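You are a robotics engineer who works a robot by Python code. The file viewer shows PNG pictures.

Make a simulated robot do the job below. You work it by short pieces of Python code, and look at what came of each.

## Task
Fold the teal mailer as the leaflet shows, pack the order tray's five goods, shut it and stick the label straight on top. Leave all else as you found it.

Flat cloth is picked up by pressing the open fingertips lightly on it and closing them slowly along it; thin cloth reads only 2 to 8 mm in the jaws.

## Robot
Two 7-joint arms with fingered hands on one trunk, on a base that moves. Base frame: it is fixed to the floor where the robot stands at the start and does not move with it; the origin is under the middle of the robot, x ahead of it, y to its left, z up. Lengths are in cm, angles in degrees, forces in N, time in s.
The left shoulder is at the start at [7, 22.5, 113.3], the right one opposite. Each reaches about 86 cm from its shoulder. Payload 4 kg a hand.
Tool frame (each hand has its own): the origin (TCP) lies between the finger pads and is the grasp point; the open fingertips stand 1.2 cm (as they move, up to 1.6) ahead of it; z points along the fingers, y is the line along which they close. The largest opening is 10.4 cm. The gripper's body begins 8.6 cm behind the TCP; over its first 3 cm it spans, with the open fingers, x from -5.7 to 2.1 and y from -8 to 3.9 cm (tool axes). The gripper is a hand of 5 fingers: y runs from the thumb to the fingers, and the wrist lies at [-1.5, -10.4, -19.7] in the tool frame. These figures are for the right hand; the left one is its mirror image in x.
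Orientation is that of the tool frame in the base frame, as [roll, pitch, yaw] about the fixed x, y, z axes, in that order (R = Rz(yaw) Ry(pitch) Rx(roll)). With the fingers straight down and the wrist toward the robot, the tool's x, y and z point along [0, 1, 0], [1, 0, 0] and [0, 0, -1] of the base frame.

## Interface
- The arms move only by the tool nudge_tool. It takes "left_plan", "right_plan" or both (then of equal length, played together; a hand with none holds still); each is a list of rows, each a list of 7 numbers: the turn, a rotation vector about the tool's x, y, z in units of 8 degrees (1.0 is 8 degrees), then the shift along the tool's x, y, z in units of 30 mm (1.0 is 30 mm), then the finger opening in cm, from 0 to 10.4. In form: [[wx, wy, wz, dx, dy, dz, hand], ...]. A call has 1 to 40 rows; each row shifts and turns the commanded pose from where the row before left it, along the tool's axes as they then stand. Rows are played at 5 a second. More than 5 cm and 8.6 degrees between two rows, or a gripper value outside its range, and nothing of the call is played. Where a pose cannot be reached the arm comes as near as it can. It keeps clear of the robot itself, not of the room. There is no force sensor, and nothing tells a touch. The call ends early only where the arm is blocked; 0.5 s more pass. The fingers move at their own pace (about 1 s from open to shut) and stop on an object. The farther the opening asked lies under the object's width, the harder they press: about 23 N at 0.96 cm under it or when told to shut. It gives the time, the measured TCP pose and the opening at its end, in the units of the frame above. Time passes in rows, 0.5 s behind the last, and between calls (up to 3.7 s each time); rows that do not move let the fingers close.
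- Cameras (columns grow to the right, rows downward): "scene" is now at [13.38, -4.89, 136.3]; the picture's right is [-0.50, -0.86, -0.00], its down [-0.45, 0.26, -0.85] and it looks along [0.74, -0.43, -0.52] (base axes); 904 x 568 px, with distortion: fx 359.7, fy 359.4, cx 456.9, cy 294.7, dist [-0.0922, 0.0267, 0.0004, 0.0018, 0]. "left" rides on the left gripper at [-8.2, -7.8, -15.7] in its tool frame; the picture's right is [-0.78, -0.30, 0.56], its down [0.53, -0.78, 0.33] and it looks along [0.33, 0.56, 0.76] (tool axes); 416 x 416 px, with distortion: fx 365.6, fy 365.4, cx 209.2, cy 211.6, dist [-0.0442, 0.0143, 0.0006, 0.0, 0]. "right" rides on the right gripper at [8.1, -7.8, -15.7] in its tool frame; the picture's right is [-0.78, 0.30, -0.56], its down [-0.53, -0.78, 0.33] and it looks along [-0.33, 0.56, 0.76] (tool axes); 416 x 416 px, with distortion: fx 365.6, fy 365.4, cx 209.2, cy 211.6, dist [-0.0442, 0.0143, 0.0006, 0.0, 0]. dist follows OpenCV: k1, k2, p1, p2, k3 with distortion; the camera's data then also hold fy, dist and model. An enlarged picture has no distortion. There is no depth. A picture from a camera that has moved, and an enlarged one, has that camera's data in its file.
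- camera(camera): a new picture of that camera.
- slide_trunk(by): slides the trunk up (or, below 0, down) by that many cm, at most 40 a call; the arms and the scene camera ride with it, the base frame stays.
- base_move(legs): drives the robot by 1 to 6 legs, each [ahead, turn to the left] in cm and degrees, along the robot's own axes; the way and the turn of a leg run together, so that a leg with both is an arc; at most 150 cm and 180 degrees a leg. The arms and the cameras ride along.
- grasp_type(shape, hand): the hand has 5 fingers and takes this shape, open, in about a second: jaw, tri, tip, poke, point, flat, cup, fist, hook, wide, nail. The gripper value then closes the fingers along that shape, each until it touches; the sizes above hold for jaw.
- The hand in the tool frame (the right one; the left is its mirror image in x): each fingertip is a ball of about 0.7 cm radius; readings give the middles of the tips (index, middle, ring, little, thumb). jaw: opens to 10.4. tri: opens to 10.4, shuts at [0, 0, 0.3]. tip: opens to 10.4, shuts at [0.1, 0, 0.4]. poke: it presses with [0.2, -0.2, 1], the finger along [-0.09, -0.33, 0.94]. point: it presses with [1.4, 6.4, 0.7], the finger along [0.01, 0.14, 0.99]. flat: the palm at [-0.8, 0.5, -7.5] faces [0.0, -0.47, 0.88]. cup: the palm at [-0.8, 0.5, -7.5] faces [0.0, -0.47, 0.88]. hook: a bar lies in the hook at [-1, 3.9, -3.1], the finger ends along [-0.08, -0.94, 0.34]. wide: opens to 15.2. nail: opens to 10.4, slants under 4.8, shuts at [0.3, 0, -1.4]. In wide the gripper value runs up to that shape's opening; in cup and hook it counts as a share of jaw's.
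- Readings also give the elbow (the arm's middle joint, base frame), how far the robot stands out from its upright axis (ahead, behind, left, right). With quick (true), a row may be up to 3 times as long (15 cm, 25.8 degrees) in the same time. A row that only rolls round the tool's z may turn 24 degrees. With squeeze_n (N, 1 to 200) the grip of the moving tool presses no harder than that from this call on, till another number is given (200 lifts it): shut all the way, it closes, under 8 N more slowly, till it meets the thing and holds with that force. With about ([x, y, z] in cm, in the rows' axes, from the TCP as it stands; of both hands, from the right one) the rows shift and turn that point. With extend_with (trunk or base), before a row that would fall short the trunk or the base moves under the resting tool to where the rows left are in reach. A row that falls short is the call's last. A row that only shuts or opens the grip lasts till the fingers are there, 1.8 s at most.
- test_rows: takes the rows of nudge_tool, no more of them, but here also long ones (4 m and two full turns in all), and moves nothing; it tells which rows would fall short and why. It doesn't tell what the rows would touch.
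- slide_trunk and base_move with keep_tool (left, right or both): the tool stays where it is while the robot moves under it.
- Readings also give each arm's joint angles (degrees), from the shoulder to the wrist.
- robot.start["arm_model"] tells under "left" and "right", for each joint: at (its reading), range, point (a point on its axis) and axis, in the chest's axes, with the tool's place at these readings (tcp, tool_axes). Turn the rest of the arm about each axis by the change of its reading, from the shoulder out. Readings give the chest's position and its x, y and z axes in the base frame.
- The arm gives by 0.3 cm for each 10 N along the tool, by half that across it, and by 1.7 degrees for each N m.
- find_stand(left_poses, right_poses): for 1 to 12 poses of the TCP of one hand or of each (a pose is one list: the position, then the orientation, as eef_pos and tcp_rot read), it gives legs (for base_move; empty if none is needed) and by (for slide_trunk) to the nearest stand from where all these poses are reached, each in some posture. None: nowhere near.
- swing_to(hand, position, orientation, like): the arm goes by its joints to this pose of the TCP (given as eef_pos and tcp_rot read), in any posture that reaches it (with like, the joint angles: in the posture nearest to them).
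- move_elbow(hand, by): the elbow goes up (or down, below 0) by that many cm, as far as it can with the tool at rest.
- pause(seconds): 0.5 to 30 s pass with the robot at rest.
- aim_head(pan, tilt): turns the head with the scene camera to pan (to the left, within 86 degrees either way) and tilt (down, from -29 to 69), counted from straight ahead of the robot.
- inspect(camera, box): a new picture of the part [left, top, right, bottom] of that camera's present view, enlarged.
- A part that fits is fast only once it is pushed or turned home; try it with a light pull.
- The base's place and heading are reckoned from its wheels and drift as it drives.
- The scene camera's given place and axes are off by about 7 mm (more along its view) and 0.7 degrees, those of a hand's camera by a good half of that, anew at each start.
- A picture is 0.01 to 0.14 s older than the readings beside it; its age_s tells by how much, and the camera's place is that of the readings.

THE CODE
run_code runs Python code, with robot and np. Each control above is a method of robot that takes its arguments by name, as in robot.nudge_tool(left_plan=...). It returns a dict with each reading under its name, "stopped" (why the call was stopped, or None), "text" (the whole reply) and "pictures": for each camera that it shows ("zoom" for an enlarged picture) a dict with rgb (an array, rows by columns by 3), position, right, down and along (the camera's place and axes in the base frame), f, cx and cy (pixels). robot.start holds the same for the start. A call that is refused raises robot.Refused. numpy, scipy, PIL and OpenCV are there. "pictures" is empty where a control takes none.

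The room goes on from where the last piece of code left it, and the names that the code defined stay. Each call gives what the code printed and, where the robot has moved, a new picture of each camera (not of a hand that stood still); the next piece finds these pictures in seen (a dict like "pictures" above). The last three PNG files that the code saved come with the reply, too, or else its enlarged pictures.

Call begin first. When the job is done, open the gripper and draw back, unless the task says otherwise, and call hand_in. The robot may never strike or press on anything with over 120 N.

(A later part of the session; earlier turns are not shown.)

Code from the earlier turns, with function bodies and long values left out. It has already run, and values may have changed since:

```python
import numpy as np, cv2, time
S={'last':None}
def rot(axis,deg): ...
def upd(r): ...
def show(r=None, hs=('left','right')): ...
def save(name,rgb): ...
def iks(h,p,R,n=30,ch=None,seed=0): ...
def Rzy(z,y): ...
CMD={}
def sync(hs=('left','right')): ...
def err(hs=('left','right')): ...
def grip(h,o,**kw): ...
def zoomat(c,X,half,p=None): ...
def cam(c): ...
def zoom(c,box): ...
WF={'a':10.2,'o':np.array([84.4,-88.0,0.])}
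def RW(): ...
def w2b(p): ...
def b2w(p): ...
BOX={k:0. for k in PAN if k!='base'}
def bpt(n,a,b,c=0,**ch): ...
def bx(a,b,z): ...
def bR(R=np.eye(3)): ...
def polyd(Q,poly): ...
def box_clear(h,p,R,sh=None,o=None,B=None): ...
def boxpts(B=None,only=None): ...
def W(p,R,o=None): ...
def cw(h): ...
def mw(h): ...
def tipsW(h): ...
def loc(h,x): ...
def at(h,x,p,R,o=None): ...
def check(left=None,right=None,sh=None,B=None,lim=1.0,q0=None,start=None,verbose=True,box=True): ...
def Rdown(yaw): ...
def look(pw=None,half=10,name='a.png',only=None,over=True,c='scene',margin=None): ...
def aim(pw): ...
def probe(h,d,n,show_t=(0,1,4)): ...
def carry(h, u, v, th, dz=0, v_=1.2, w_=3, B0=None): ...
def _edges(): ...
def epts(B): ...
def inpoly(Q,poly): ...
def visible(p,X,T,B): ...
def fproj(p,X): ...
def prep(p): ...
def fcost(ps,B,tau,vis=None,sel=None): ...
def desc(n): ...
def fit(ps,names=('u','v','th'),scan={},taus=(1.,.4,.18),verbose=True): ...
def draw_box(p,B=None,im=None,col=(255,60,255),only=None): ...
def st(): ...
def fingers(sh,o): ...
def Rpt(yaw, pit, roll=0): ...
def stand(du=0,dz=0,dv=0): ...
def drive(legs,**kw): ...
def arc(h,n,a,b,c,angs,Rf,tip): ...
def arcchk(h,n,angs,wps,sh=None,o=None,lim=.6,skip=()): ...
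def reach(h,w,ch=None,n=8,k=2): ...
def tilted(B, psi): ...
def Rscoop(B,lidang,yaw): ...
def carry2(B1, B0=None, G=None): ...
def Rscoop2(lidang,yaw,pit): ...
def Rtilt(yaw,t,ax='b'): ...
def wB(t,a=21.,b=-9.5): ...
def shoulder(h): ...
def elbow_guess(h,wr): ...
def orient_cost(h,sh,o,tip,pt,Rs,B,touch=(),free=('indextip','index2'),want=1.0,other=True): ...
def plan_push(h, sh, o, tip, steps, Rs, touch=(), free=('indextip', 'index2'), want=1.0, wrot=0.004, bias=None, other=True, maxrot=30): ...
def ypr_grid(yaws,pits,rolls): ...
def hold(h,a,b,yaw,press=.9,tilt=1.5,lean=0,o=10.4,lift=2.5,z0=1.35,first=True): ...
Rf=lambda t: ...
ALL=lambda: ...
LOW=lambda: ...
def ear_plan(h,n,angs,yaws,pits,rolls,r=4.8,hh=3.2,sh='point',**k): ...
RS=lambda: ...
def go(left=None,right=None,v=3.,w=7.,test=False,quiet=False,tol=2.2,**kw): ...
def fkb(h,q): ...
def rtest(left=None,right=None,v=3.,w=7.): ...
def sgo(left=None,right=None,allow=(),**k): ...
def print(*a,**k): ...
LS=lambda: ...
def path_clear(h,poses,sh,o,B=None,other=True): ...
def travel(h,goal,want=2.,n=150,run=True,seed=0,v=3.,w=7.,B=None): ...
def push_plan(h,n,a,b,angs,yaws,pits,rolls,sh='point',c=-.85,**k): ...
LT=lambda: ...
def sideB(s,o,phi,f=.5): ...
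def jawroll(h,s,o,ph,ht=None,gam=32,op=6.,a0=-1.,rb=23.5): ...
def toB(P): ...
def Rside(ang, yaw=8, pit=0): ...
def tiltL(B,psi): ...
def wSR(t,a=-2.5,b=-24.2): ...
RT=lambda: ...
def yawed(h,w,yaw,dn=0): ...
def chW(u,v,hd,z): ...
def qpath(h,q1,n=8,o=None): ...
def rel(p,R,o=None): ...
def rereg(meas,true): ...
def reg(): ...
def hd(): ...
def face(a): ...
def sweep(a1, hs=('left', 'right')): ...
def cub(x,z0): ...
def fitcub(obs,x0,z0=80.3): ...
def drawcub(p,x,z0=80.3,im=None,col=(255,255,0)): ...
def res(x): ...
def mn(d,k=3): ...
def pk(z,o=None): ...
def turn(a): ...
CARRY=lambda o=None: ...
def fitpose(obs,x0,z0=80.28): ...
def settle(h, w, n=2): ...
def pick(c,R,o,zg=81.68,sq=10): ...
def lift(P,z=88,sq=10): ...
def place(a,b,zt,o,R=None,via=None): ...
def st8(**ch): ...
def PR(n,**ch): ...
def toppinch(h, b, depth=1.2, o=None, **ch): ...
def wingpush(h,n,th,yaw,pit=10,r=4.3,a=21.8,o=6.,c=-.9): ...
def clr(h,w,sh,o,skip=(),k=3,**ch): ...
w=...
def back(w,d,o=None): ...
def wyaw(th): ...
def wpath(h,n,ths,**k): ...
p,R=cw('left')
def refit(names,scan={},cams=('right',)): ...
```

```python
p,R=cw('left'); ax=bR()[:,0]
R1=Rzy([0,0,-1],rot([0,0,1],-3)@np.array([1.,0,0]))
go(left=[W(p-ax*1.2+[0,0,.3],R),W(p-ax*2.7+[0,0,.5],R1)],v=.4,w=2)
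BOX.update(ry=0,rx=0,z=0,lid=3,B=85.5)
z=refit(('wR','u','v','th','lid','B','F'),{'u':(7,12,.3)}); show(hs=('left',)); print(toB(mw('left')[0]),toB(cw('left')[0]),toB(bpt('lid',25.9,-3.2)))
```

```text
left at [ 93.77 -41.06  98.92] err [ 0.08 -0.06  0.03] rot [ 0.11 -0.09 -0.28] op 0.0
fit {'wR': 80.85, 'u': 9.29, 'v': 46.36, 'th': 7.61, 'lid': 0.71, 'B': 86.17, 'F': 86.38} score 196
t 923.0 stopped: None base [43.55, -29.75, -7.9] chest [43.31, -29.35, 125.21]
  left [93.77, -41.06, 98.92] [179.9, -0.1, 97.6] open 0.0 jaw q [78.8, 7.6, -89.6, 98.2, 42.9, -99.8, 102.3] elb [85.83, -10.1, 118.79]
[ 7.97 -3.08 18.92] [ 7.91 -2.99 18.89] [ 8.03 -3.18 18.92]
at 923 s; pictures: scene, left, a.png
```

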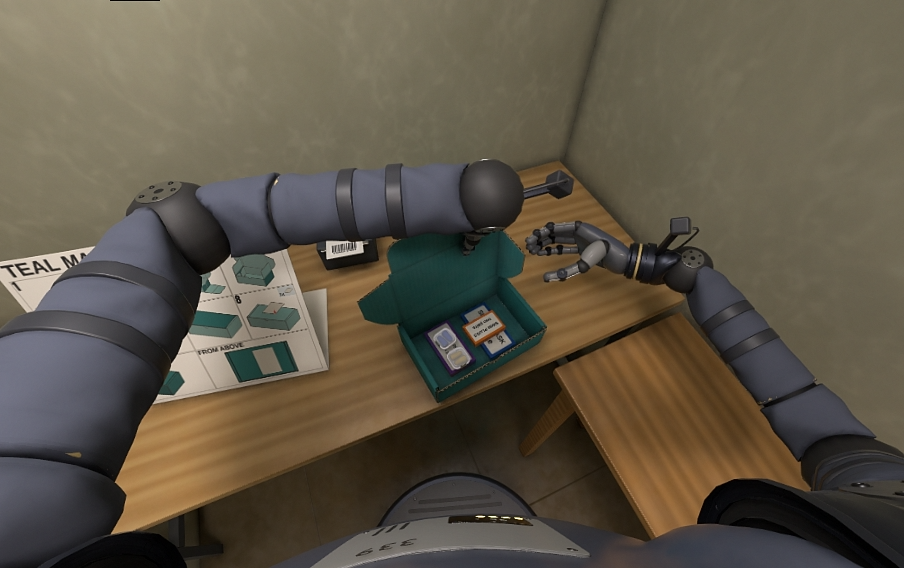

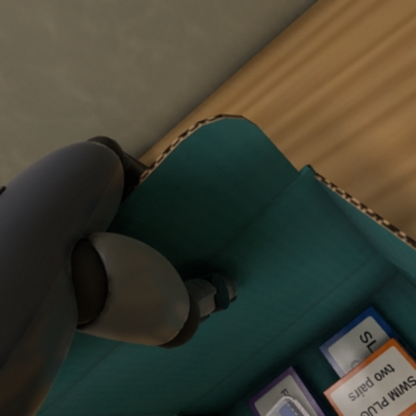

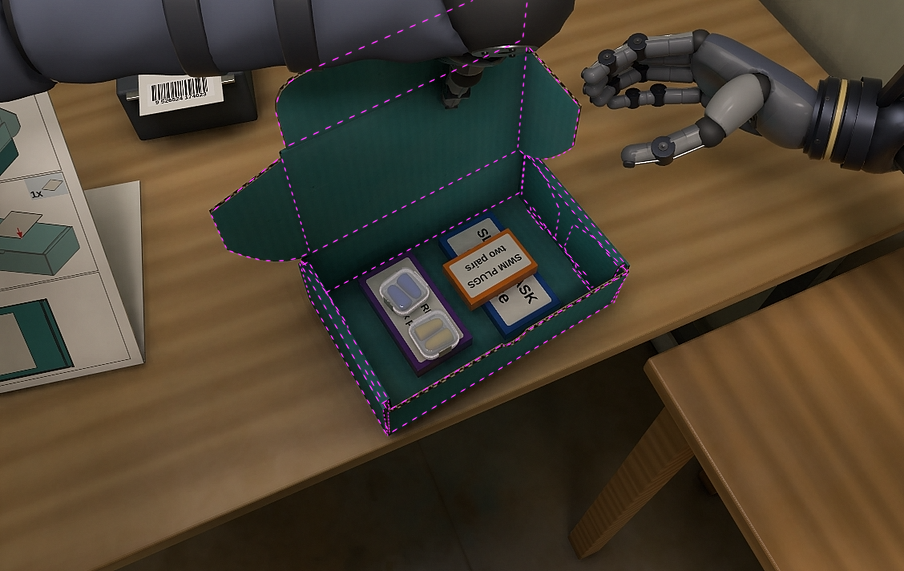

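```python
go(right=back(CMD['right']+(None,),3),v=1.5,quiet=True)
p,R=cw('left')
go(left=[W(p+[0.1,0,0.02],rot([0,0,1],-7)@R),W(p+[0.3,0,0.02],rot([0,0,1],-14)@R)],v=.4,w=1.5)
BOX.update(th=-6,v=48.3,u=9.9)
z=refit(('wR','u','v','th','lid','B','F'),{'th':(-12,8,1),'v':(45,50,.4),'u':(8,12,.4)}); show(hs=('left',)); print(toB(mw('left')[0]),toB(cw('left')[0]),toB(bpt('lid',25.9,-3.2)))
```

```text
left at [ 94.   -41.09  98.97] err [ 0.02 -0.15  0.06] rot [-0.1   0.01 -0.08] op 0.0
fit {'wR': 80.72, 'u': 9.63, 'v': 46.82, 'th': 3.53, 'lid': 0.36, 'B': 86.04, 'F': 86.05} score 210
t 927.0 stopped: None base [43.55, -29.75, -7.9] chest [43.37, -29.38, 124.99]
  left [94.0, -41.09, 98.97] [-180.0, 0.1, 83.8] open 0.0 jaw q [80.3, 12.2, -90.9, 101.8, 43.1, -90.0, 91.7] elb [86.06, -7.46, 119.35]
[ 8.02 -3.02 18.97] [ 8.04 -2.87 18.91] [ 8.14 -3.18 18.92]
at 927 s; pictures: scene, right, left, a.png
```

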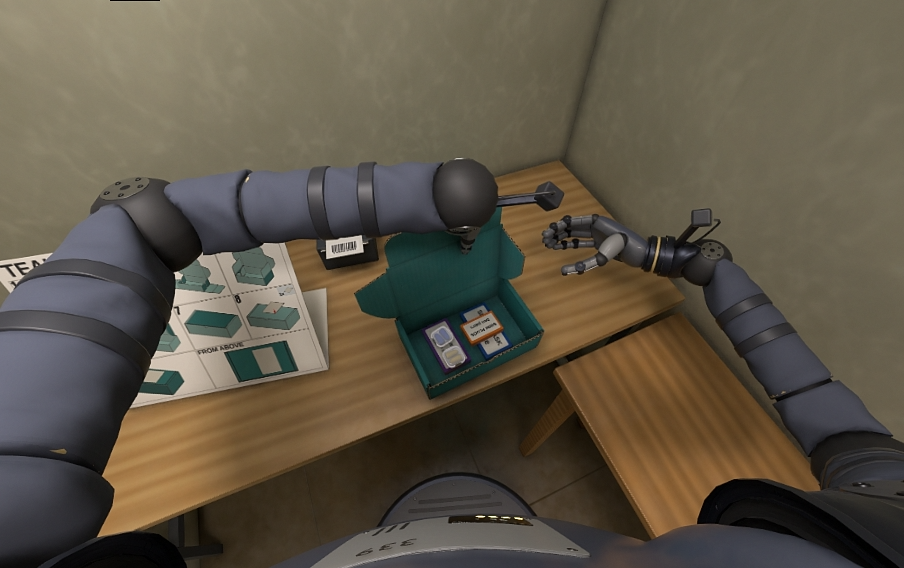

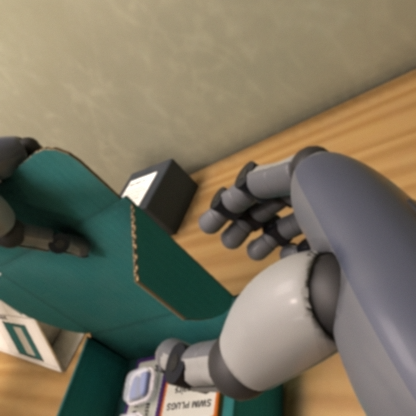

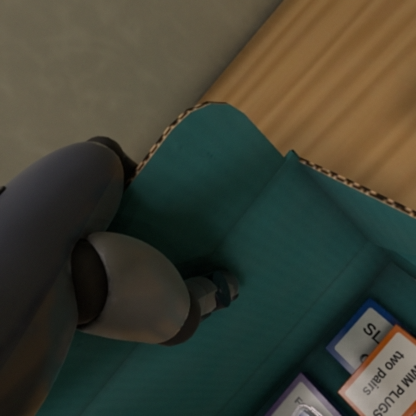

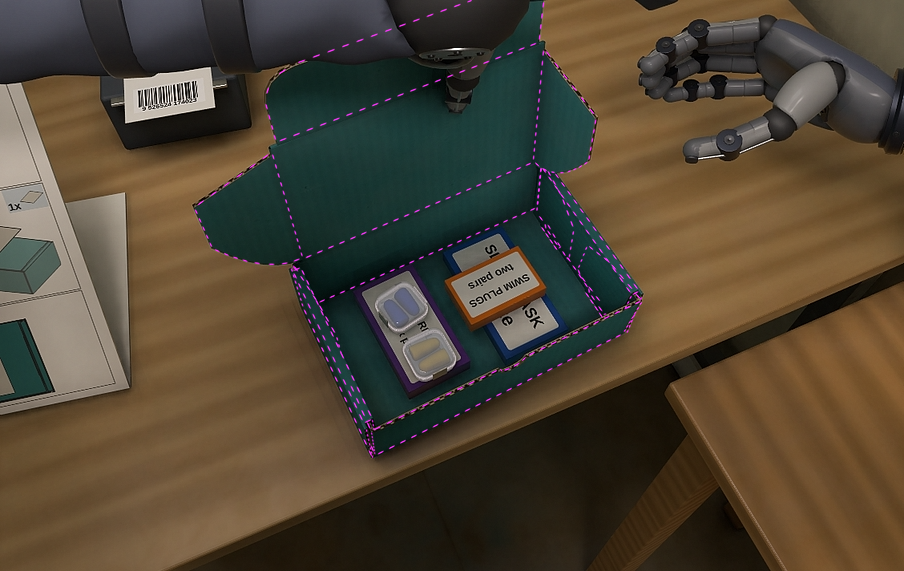

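```python
p,R=cw('left'); ax=bR()[:,0]
go(left=W(p-ax*.5+[0,0,-.22],rot([0,0,1],6)@R),v=.3,w=2)
z=refit(('wR','u','v','th','lid'))
def wyaw(th): return np.interp(th,[0,45,90,125],[10,0,-15,-25])
wp=wpath('right','wR',[70,85,97,108,116,121])
sgo(right=[back(wp[0],2)]+wp[:1],v=2,quiet=True); sgo(right=wp[1:],v=.7,w=3)
z=refit(('wR','u','v','th','lid'),{'wR':(100,140,3)}); save('b.png',cam('right')['rgb']); show()
```

```text
left at [ 93.6  -41.28  98.89] err [ 0.1  -0.21  0.2 ] rot [-0.1  -0.2  -0.08] op 0.0
fit {'wR': 79.98, 'u': 9.65, 'v': 46.85, 'th': 3.36, 'lid': 2.55} score 202
 chk right n 3 ikerr 0.0 margin 43 {'wR': (0.5, 'indextip', 2)}
 chk right n 5 ikerr 0.0 margin 31 {'wR': (-0.8, 'index1', 2)}
  right at [ 87.35 -47.38  96.07] err [-0.04 -0.06 -0.05] rot [ 0.17 -0.19 -0.36] op 5.98
fit {'wR': 130.18, 'u': 9.68, 'v': 46.86, 'th': 3.58, 'lid': 3.04} score 191
t 931.4 stopped: None base [43.55, -29.75, -7.9] chest [43.38, -29.35, 125.16]
  left [93.59, -41.3, 98.91] [179.8, 0.2, 89.6] open 0.0 jaw q [79.5, 10.0, -90.5, 100.8, 42.6, -94.5, 96.9] elb [85.87, -8.61, 119.26]
  right [87.35, -47.38, 96.07] [179.4, -75.2, 80.6] open 5.98 jaw q [-2.7, 47.3, -22.5, 113.3, 101.1, -20.4, 18.9] elb [44.74, -76.21, 102.24]
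at 931 s; pictures: scene, right, left, a.png, b.png
```

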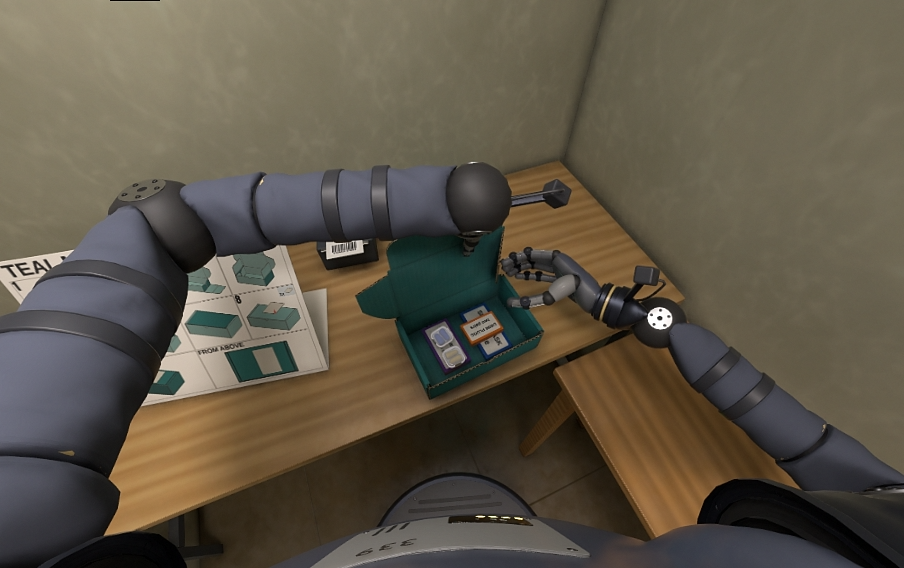

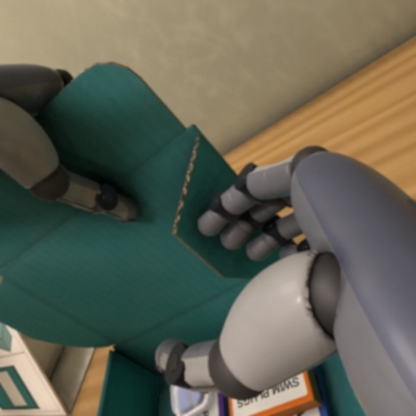

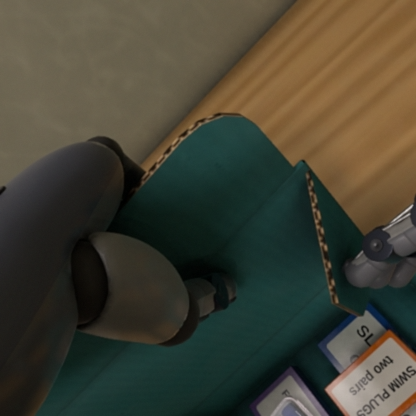

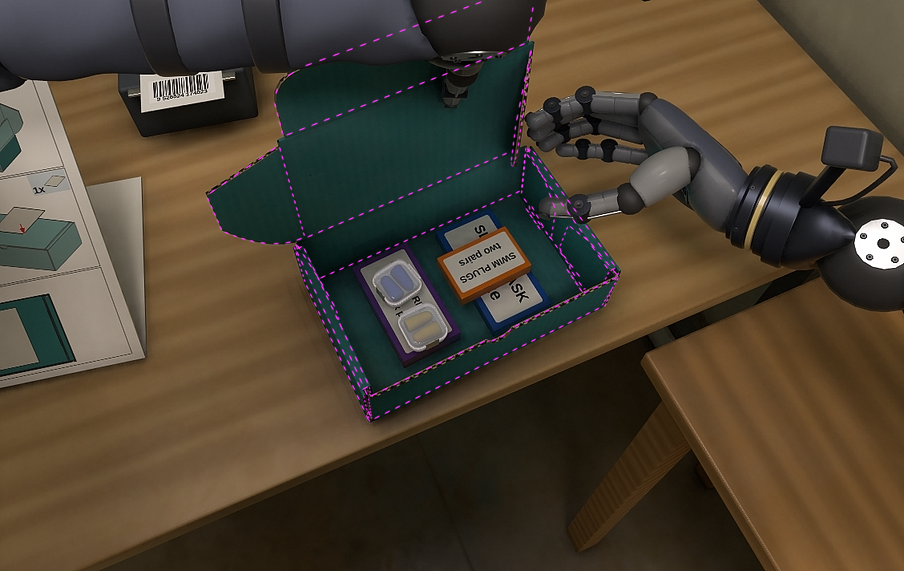

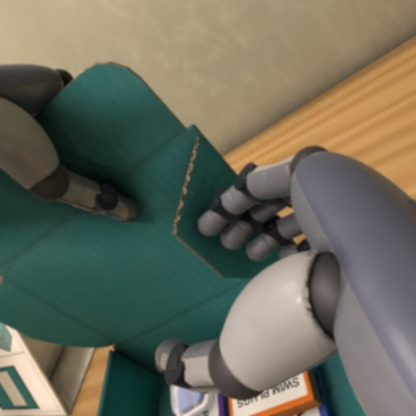

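```python
wp=wpath('right','wR',[110,98,85,76])
go(right=wp,v=1,w=4,quiet=True); sgo(right=back(wp[-1],6),v=2)
z=refit(('wR','u','v','th','lid'),{'wR':(70,110,2)},cams=('right','left'))
```

```text
chk right n 3 ikerr 0.0 margin 41 {}
  right at [ 88.64 -57.21  97.56] err [-0.16 -0.1  -0.08] rot [ 0.21 -0.11 -0.11] op 6.14
fit {'wR': 88.34, 'u': 9.65, 'v': 46.85, 'th': 3.4, 'lid': 3.03} score 225
at 934 s; pictures: scene, right, a.png
```

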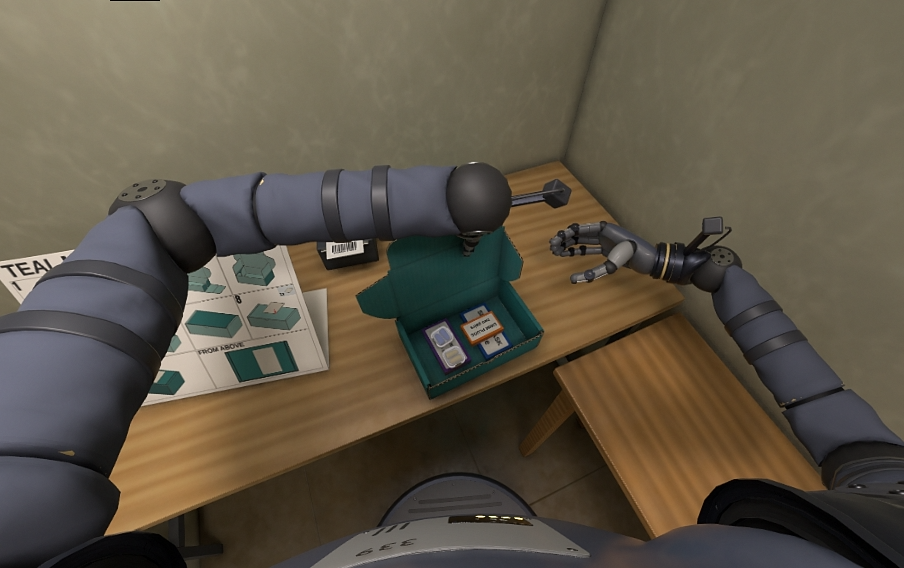

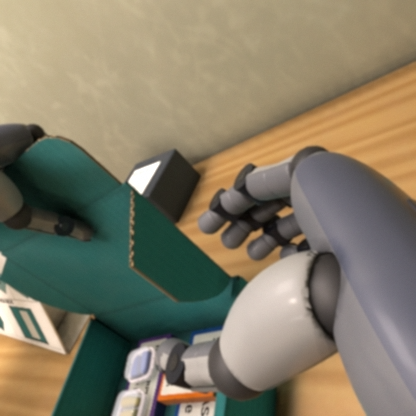

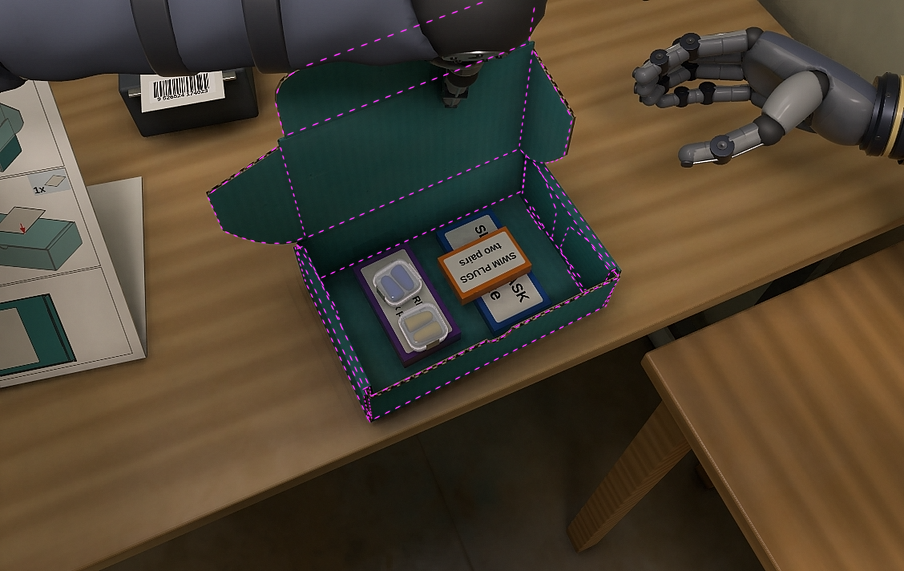

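```python
p,R=cw('left'); go(left=W(p+[0,0,.22],R),quiet=True); grip('left',4.)
p,R=cw('left'); sgo(left=[W(p+[0,0,10],R)],v=2.5)
sgo(left=[W([14,60,113],Rpt(-25,60),6.)])
z=refit(('wR','wL','u','v','th','lid','tuck','B'))
for th in (-25,0,45,90,125):
    w=wingpush('left','wL',th,wyaw(th),pit=15); print(th,clr('left',w,'jaw',6.,wL=max(th,1)),reach('left',w,n=8,k=2))
w=back(wingpush('left','wL',-25,10,pit=15),4); print(clr('left',w,'jaw',6.))
```

```text
left open 3.87 tips [[-0.61, 2.64, 0.34], [1.07, 2.72, 0.35], [2.8, 2.7, -0.06], [4.2, 2.99, -1.21], [-0.05, -2.78, 0.24]]
 chk left n 5 ikerr 0.0 margin 13 {}
  left at [ 93.6  -41.25 108.94] err [ 0.1  -0.18  0.03] rot [-0.1  -0.1  -0.08] op 3.92
 chk left n 9 ikerr 3.6 margin 2 {}
REACH: left hand would fall short: row 6 (row 6: joint 4 at its end (1 is at the shoulder); short by 2.6 cm and 5.0 degrees; the last pose is in reach with the trunk moved by -15.0 cm; with extend_with the robot looks for a place from which the rows are in reach)
left fingertips at the last pose, as now bent (base frame): [[89.7, -27.7, 114.0], [90.2, -26.1, 114.0], [90.4, -24.4, 114.4], [90.3, -22.9, 115.5], [85.2, -26.0, 111.3]]
Traceback (most recent call last):
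  File "code168", line 3, in <module>
    sgo(left=[W([14,60,113],Rpt(-25,60),6.)])
    ~~~^^^^^^^^^^^^^^^^^^^^^^^^^^^^^^^^^^^^^^
  File "code74", line 14, in sgo
    if not rtest(left,right) and 'reach' not in allow: raise Stop('reach')
                                                       ^^^^^^^^^^^^^^^^^^^
Stop: reach
at 938 s; pictures: scene, left
```

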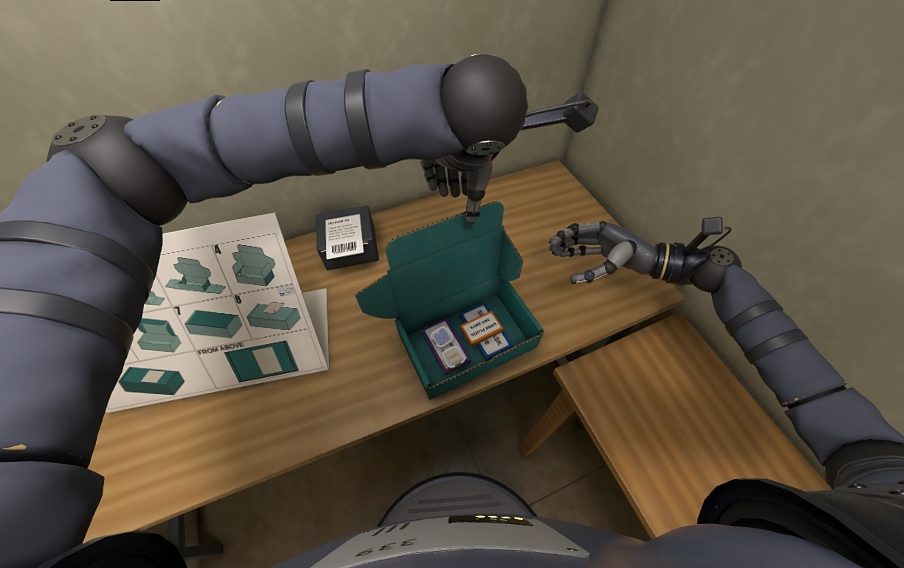

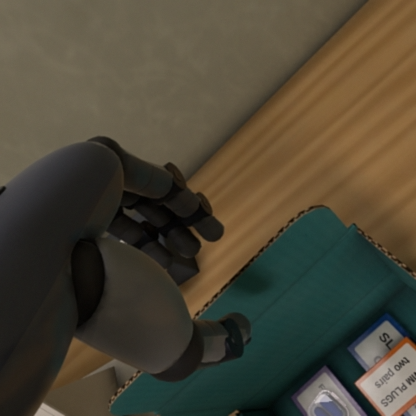

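```python
z=refit(('wR','wL','u','v','th','lid','tuck','B'))
for th in (-25,0,45,90,125):
    w=wingpush('left','wL',th,wyaw(th),pit=15); print(th,clr('left',w,'jaw',6.,wL=max(th,1)),reach('left',w,n=8,k=2))
w=back(wingpush('left','wL',-25,10,pit=15),4); print(clr('left',w,'jaw',6.))
print(reach('right',toppinch('right',3.2),n=10,k=3))
```

```text
fit {'wR': 88.25, 'wL': 1.4, 'u': 9.63, 'v': 46.82, 'th': 3.52, 'lid': 2.76, 'tuck': 1.98, 'B': 85.73} score 225
-25 [(1.6, 'wL', 'index1'), (1.8, 'leaflet', 'palm'), (3.2, 'lid', 'indextip')] [(22, [-10, 48, -25, 122, -142, 10, -101], [-10, 108, 102]), (22, [19, 64, -63, 122, 119, 18, 12], [-1, 110, 110])]
0 [(-0.1, 'wL', 'index1'), (2.8, 'leaflet', 'little0'), (3.2, 'lid', 'indextip')] [(19, [-15, 47, -21, 125, -137, 10, -108], [-12, 108, 102]), (19, [15, 66, -62, 125, 117, 20, 12], [-2, 111, 111])]
45 [(-0.2, 'wL', 'indextip'), (3.3, 'lid', 'indextip'), (5.0, 'tuck', 'indextip')] [(12, [7, 60, -63, 132, 126, 37, -7], [-4, 110, 107]), (10, [72, 53, -137, 132, 124, 69, 20], [11, 102, 117])]
90 [(-0.3, 'wL', 'indextip'), (3.4, 'lid', 'indextip'), (4.9, 'tuck', 'indextip')] [(11, [-1, 40, -62, 133, 125, 57, -24], [-9, 103, 99]), (11, [60, 36, -127, 133, 136, 96, 9], [12, 94, 110])]
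125 [(-0.2, 'wL', 'indextip'), (3.1, 'lid', 'indextip'), (4.6, 'tuck', 'indextip')] [(17, [-3, 25, -61, 127, 120, 65, -30], [-12, 96, 95]), (7, [55, 25, -120, 127, 144, 108, 6], [11, 88, 107])]
[(1.2, 'leaflet', 'little1'), (2.6, 'wL', 'indextip'), (6.8, 'lid', 'indextip')]
[(31, [92, 25, -104, 113, -129, 66, -102], [-5, 21, 126]), (19, [57, 22, -66, 113, -145, 90, -127], [-8, 23, 109]), (6, [125, 3, -141, 113, -125, 33, -70], [-4, 32, 143])]
at 938 s; pictures: a.png
```

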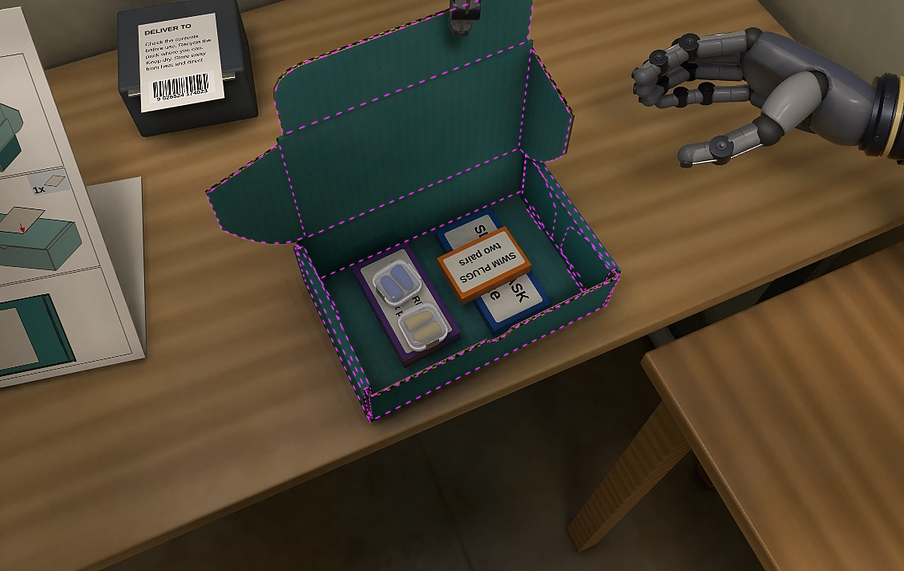

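```python
BTRUE=dict(BOX)
drive([[-9,0]]); aim(bx(0,0,8)); z=reg()
def nb(h,w,n=14,k=3):
    out=[]
    for o in iks(h,w[0],w[1],n=n):
        q=o[1].copy()
        if q[5]>0: q[5]*=-1; q[4]=(q[4]+360)%360-180; q[6]=(q[6]+360)%360-180
        e=b2w(o[2]); out.append((round(e[2]),q.round().astype(int).tolist()))
    out.sort(); idx=np.unique(np.linspace(0,len(out)-1,k).round().astype(int)) if out else []
    return [out[i] for i in idx]
for pit in (15,35):
  for th in (-25,45,125):
    w=wingpush('left','wL',th,wyaw(th),pit=pit); print(pit,th,clr('left',w,'jaw',6.,wL=max(th,1),k=2),nb('left',w))
```

```text
robot [-38.18  68.14 125.13] heading -18.78114820241533 None 
fit {'u': 9.65, 'v': 46.81, 'th': 3.71} score 150
 rereg da 0.19 shift at mark [ 0.02 -0.01]
15 -25 [(1.6, 'wL', 'index1'), (1.8, 'leaflet', 'palm')] [(92, [1, -6, 14, 108, 60, -62, 18]), (94, [6, -19, 26, 108, 53, -74, 9]), (110, [36, 57, -70, 108, -59, -12, -163])]
15 45 [(-0.2, 'wL', 'indextip'), (3.3, 'lid', 'indextip')] [(93, [-12, -15, 10, 121, 49, -54, 20]), (94, [-11, -19, 12, 121, 49, -56, 17]), (113, [54, 57, -102, 121, -48, -44, -168])]
15 125 [(-0.2, 'wL', 'indextip'), (3.1, 'lid', 'indextip')] [(92, [-4, 11, -40, 118, -49, -48, 134]), (95, [-20, -17, -19, 118, -30, -25, 89]), (113, [68, 24, -120, 118, -23, -96, -165])]
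35 -25 [(1.4, 'wL', 'index1'), (2.6, 'leaflet', 'little0')] [(92, [4, 3, 2, 116, 38, -67, 33]), (94, [8, -18, 18, 116, 31, -79, 14]), (127, [99, 47, -141, 116, -30, -34, -166])]
35 45 [(-0.6, 'wL', 'indextip'), (2.8, 'lid', 'indextip')] [(92, [-7, -3, -4, 127, 20, -62, 44]), (94, [-7, -19, 5, 128, 20, -68, 26]), (120, [78, 52, -118, 128, -14, -53, 167])]
35 125 [(-0.8, 'wL', 'indextip'), (2.9, 'lid', 'indextip')] [(93, [11, 13, -48, 121, -31, -77, 116]), (94, [-10, -15, -26, 121, -36, -57, 83]), (130, [102, 2, -142, 121, 21, -88, -146])]
at 941 s; pictures: scene, right, left, a.png
```

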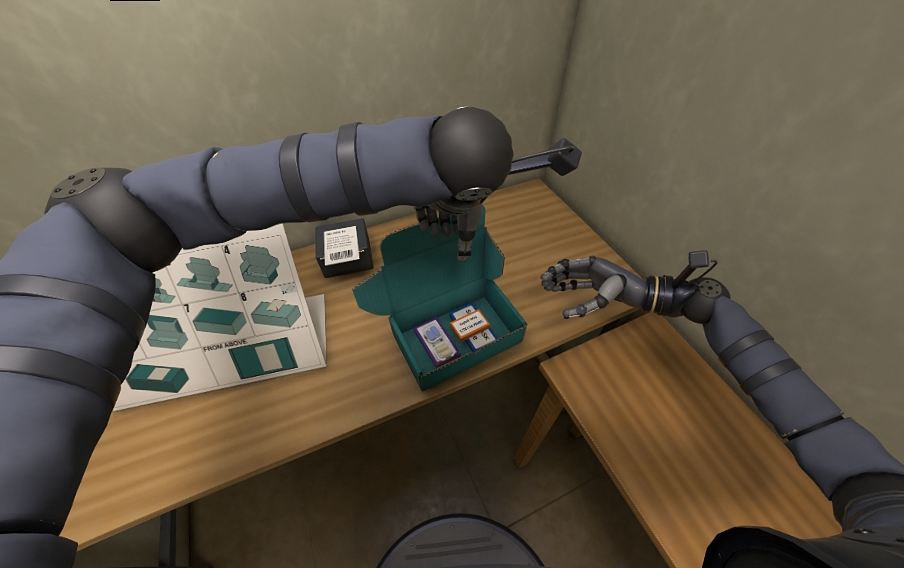

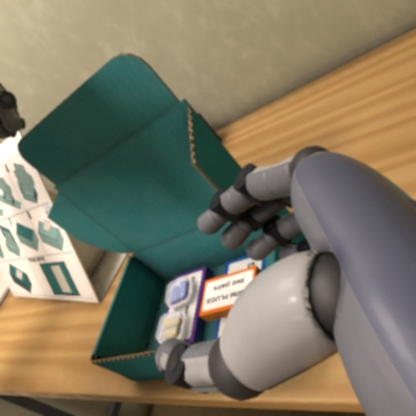

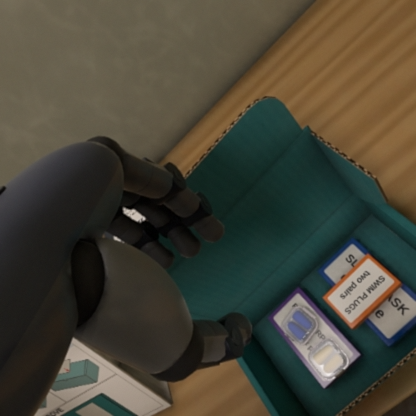

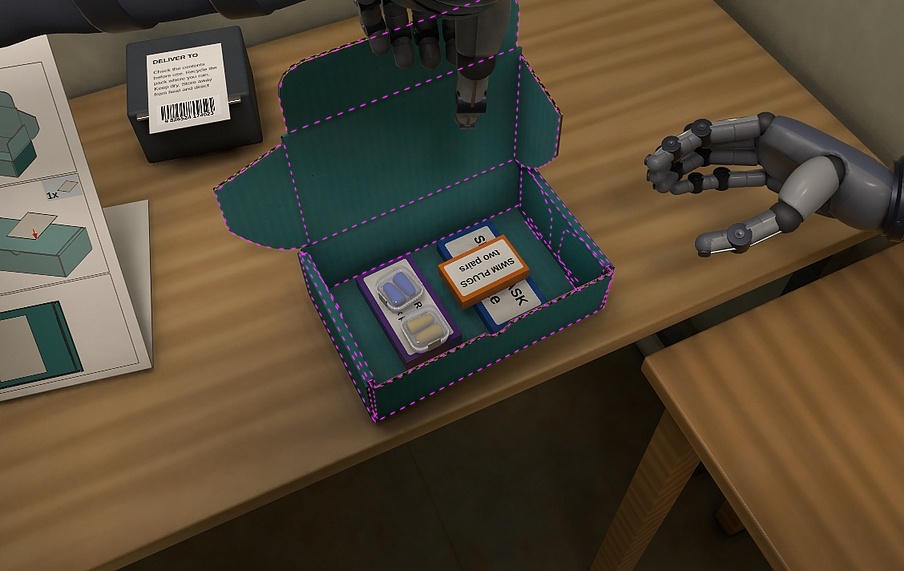

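```python
def wingpush(h,n,th,yaw,pit=10,r=4.3,a=22.6,o=6.,c=-.85):
    s=1 if n=='wL' else -1
    P=bpt(n,a,s*(10.25+r),c,**{n:th})
    z=np.array([-np.sin(np.radians(yaw))*np.cos(np.radians(pit)),-s*np.cos(np.radians(yaw))*np.cos(np.radians(pit)),-np.sin(np.radians(pit))])
    y=np.array([np.cos(np.radians(yaw)),-s*np.sin(np.radians(yaw)),0])
    return at(h,(0.6,o/2+.7,.4),P,bR(Rzy(z,y)),o)
def wyaw(th): return np.interp(th,[0,45,90,125],[5,-5,-18,-28])
def wpath(h,n,ths,**k): return [wingpush(h,n,t,wyaw(t),pit=30,**k) for t in ths]
sgo(left=[W([13,58,112],Rpt(-35,62),6.)]); show(hs=('left',))
upd(robot.move_elbow(hand='left',by=-22)); sync(); show(hs=('left',))
w0=wpath('left','wL',[-25])[0]
for th in (-25,0,45,90,125):
    w=wpath('left','wL',[th])[0]; print(th,clr('left',w,'jaw',6.,wL=max(th,1),k=3))
wp=[W(b2w(w0[0])+[-1,1.5,10],RW().T@w0[1],6.),w0]
print({k:v for k,v in check(left=wp,lim=4,verbose=False)['left'].items() if v[0]<5}); rtest(left=wp)
```

```text
chk left n 7 ikerr 0.0 margin 11 {}
  left at [ 86.57 -28.47 111.82] err [-0.09  0.07 -0.18] rot [0.08 0.18 0.13] op 5.95
t 942.3 stopped: None base [34.16, -28.0, -7.9] chest [34.28, -28.16, 125.05]
  left [86.57, -28.47, 111.82] [152.2, 0.0, 66.2] open 5.95 jaw q [88.4, 44.7, -89.3, 133.6, 25.1, -74.7, 82.1] elb [71.98, 11.1, 124.03]
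t 944.1 stopped: None base [34.16, -28.0, -7.9] chest [34.33, -28.23, 125.07]
  left [86.58, -28.5, 111.84] [152.0, 0.1, 66.1] open 5.95 jaw q [39.9, 23.0, -36.9, 133.6, 13.0, -90.6, 37.1] elb [66.35, 2.09, 102.26]
-25 [(1.4, 'wL', 'index1'), (2.5, 'leaflet', 'little0'), (3.6, 'lid', 'indextip')]
0 [(-0.2, 'wL', 'index1'), (3.2, 'leaflet', 'little1'), (3.6, 'lid', 'indextip')]
45 [(0.1, 'wL', 'indextip'), (3.6, 'lid', 'indextip'), (5.8, 'tuck', 'indextip')]
90 [(0.1, 'wL', 'indextip'), (3.6, 'lid', 'indextip'), (5.5, 'oL', 'ringtip')]
125 [(0.1, 'wL', 'indextip'), (3.2, 'lid', 'indextip'), (4.9, 'oL', 'littletip')]
{'leaflet': (2.5, 'little0', 14), 'lid': (3.6, 'indextip', 14), 'tuck': (4.0, 'indextip', 4), 'wL': (1.4, 'index2', 13)}
at 944 s; pictures: scene, left
```

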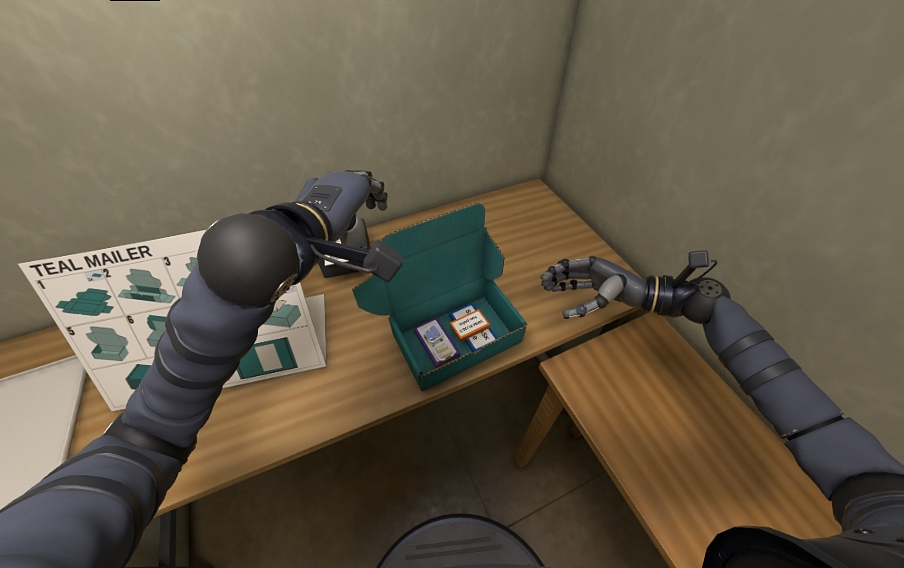

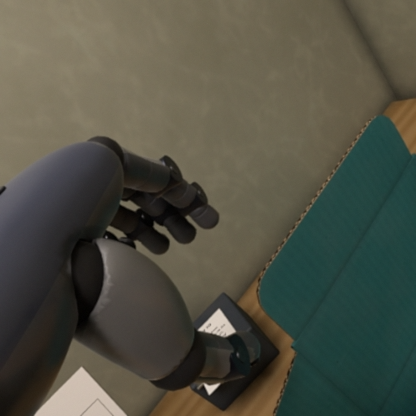

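```python
sgo(left=wp,v=2.5); show(hs=('left',))
wr=toppinch('right',3.0,o=4.0)
wpr=[W([8,30,108],Rpt(45,45),4.),W([14,42,112],Rpt(15,72),4.),back(wr,11)]
check(right=wpr,lim=4)
sgo(right=wpr); sgo(right=back(wr,1.5),v=2); e=settle('right',wr); show()
print({k:v for k,v in check(left=wpath('left','wL',[-5,20,45,70,90,110,122]),lim=4,verbose=False,box=False)['left'].items() if v[0]<8})
```

```text
chk left n 15 ikerr 0.0 margin 10 {}
  left at [ 88.13 -24.35  95.49] err [-0.04 -0.06  0.23] rot [-0.14 -0.38 -0.09] op 5.95
t 947.5 stopped: None base [34.16, -28.0, -7.9] chest [34.36, -28.19, 125.07]
  left [88.13, -24.35, 95.49] [179.3, 60.2, 98.9] open 5.95 jaw q [0.3, 16.6, -6.9, 116.3, 39.1, -49.6, 49.6] elb [47.66, 2.1, 93.38]
 chk right n 23 ikerr 0.0 margin 19 {'tuck': (3.4, 'thumbtip', 22)}
 chk right n 23 ikerr 0.0 margin 19 {}
  right at [ 92.57 -35.11 109.92] err [ 0.05  0.14 -0.02] rot [ 0.15  0.24 -0.19] op 4.01
 chk right n 5 ikerr 0.0 margin 22 {}
  right at [ 92.24 -35.21 100.23] err [-0.04  0.1  -0.21] rot [-0.05  0.19  0.01] op 4.01
t 956.0 stopped: None base [34.16, -28.0, -7.9] chest [34.31, -28.08, 125.16]
  left [88.14, -24.37, 95.63] [179.6, 60.0, 98.9] open 5.95 jaw q [0.2, 16.5, -6.8, 116.3, 39.0, -49.7, 49.7] elb [47.35, 2.32, 93.17]
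  right [92.42, -35.45, 98.98] [-178.3, -0.1, 104.6] open 4.01 jaw q [56.7, 14.7, -55.9, 93.0, 34.9, -84.0, 36.1] elb [64.81, -62.01, 108.1]
{'leaflet': (3.0, 'little1', 0), 'other': (5.5, 'indextip/thumbtip', 8)}
at 956 s; pictures: scene, right, left
```

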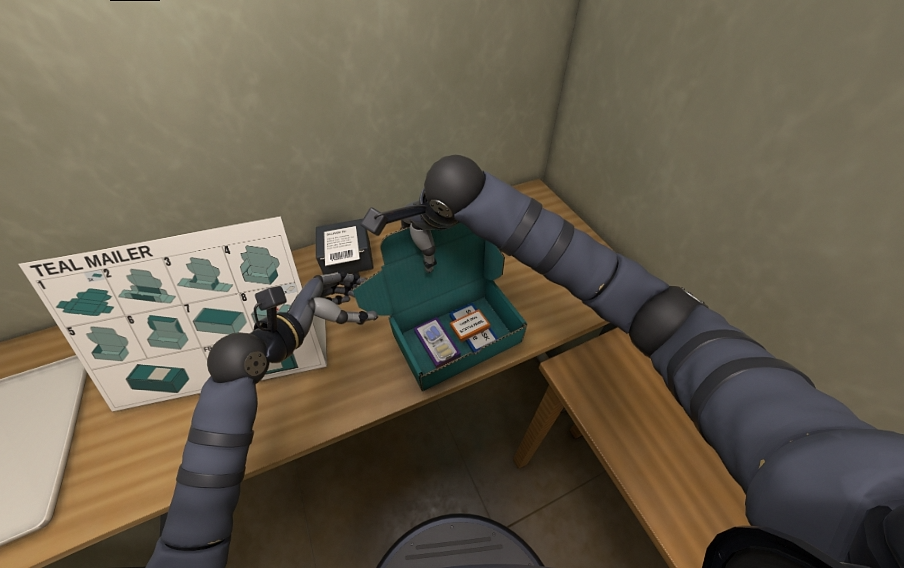

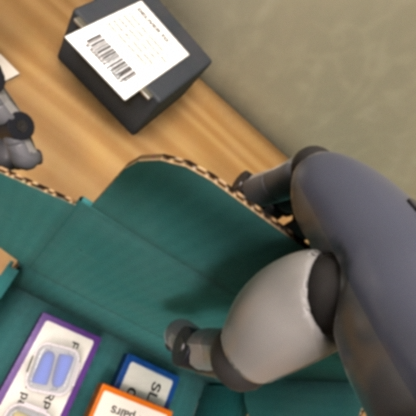

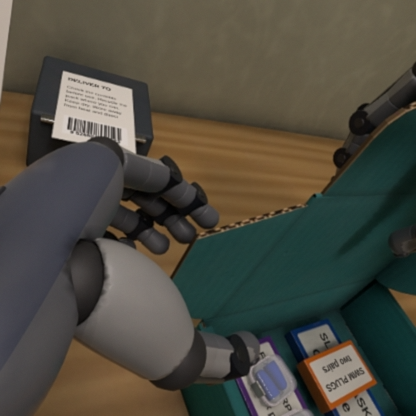

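```python
LB_R=zoom('right',[55,0,200,140]); LB_L=zoom('left',[25,50,155,180]); LB_S=zoomat('scene',w2b(np.array([[42,63,87.]])),32); LB_WF=dict(WF)
grip('right',0,squeeze_n=200)
p,R=cw('right'); ax=bR()[:,0]; go(right=W(p-ax*.6+[0,0,-.28],R),v=.3)
z=refit(('u','v','th','lid'),cams=('left',))
sgo(left=wpath('left','wL',[-8,5,15,25,35,45]),v=.7,w=3)
z=refit(('wL','u','v','th','lid'),{'wL':(10,70,3)},cams=('left','right')); show()
```

```text
right open 0.0 tips [[0.72, 0.44, 0.4], [-1.09, 0.4, 0.19], [-2.78, 0.15, 0.02], [-4.36, 0.08, -1.16], [0.11, -0.75, 0.18]]
  right at [ 91.85 -35.52  98.9 ] err [0.06 0.15 0.06] rot [0.1  0.02 0.01] op 0.0
fit {'u': 8.8, 'v': 47.56, 'th': -2.15, 'lid': -3.67} score 140
 chk left n 6 ikerr 0.0 margin 20 {'leaflet': (1.4, 'little0', 0), 'wL': (-0.7, 'middletip', 2)}
  left at [ 84.86 -25.08  95.8 ] err [0.01 0.13 0.22] rot [ 0.21 -0.    0.36] op 6.06
fit {'wL': 18.63, 'u': 8.38, 'v': 47.18, 'th': 0.57, 'lid': 1.47} score 206
t 962.0 stopped: None base [34.16, -28.0, -7.9] chest [34.28, -28.05, 125.13]
  left [84.86, -25.08, 95.8] [179.9, 59.8, 104.2] open 6.06 jaw q [-6.4, 12.0, -7.4, 124.3, 27.5, -51.0, 55.8] elb [43.68, 0.01, 92.5]
  right [91.68, -35.45, 98.86] [-178.4, 0.1, 104.7] open 0.0 jaw q [56.1, 15.5, -55.9, 94.7, 34.8, -84.5, 36.5] elb [64.5, -62.18, 108.22]
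at 962 s; pictures: scene, right, left, a.png
```

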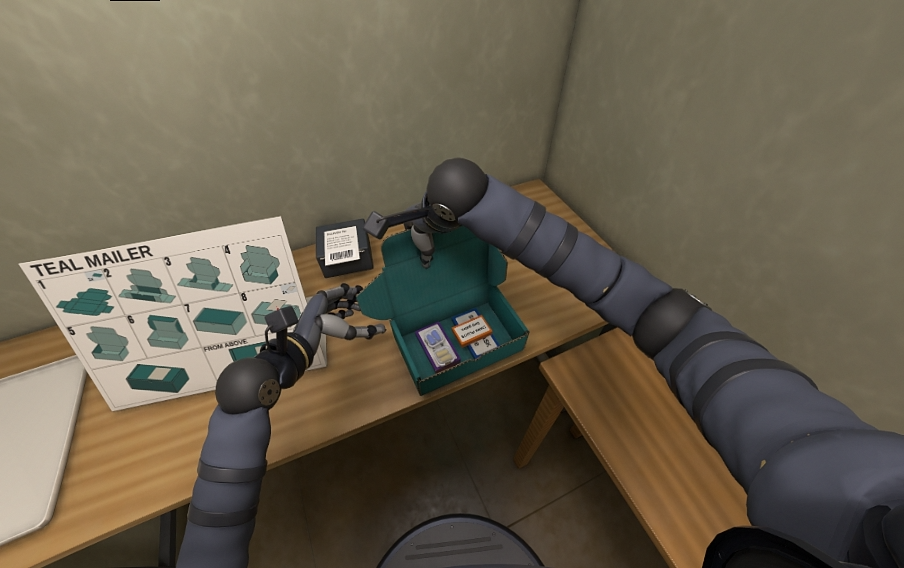

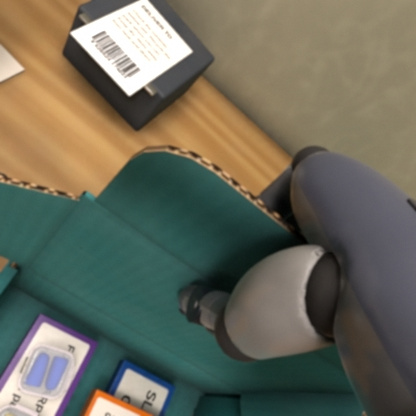

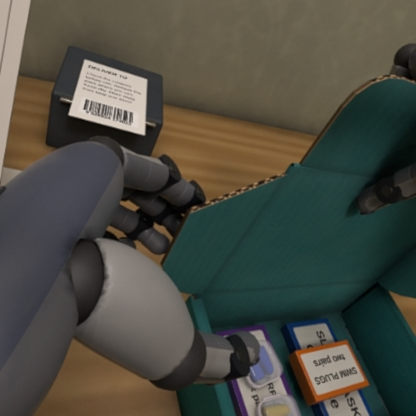

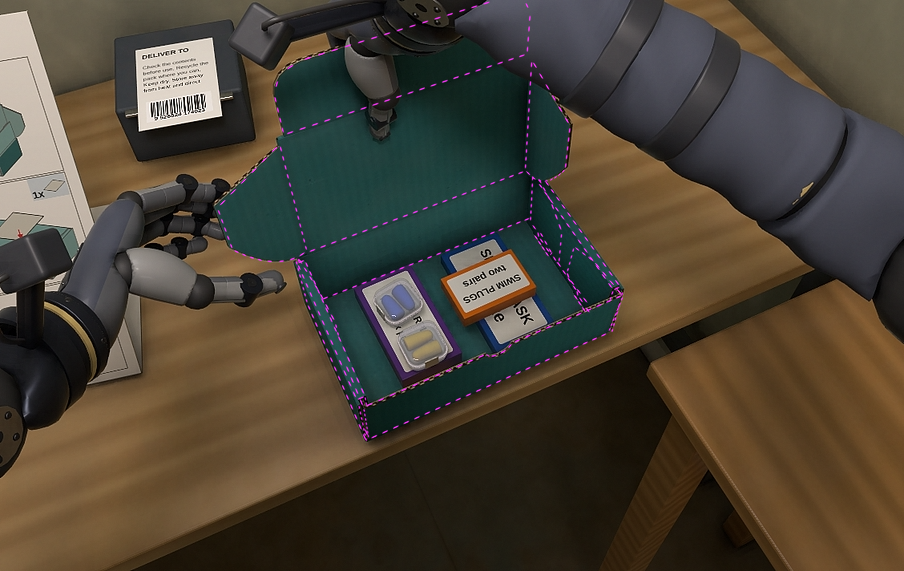

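```python
print(S['last']['right_fingertips'],toB(mw('right')[0]),toB(bpt('lid',25.9,3)))
p,R=cw('right'); go(right=W(p+[0,0,-.35],R),v=.3)
z=refit(('wL','u','v','th','lid'),cams=('left','right'))
print(toB(tipsW('left')[0]),toB(bpt('wL',22.6,14.55,-.85)))
sgo(left=wpath('left','wL',[18,26,34,42,50]),v=.6,w=3)
z=refit(('wL','u','v','th','lid'),{'wL':(10,70,3)},cams=('left','right')); err()
```

```text
[[0.49, 0.31, 0.39], [-1.13, 0.38, 0.22], [-2.83, 0.11, 0.1], [-4.13, 0.17, -1.12], [0.01, -0.85, 0.2]] [ 8.25  3.   18.86] [ 8.01  2.98 18.92]
  right at [ 91.68 -35.46  98.83] err [-0.11  0.21  0.34] rot [0.2  0.04 0.31] op 0.0
fit {'wL': 14.81, 'u': 8.34, 'v': 47.11, 'th': 1.54, 'lid': 1.04} score 214
[ 7.73 13.86 16.31] [ 7.66 14.55 15.65]
 chk left n 5 ikerr 0.0 margin 16 {'wL': (-0.8, 'index2', 1)}
  left at [ 82.44 -26.13  95.82] err [-0.16  0.16  0.35] rot [-0.33 -0.27 -0.09] op 5.98
fit {'wL': 48.74, 'u': 8.3, 'v': 47.11, 'th': 1.43, 'lid': 1.44} score 218
  left at [ 82.44 -26.13  95.82] err [-0.16  0.16  0.35] rot [-0.33 -0.27 -0.09] op 5.98
  right at [ 91.67 -35.45  98.82] err [-0.12  0.22  0.33] rot [-0.02  0.09  0.31] op 0.0
at 965 s; pictures: scene, left, a.png
```

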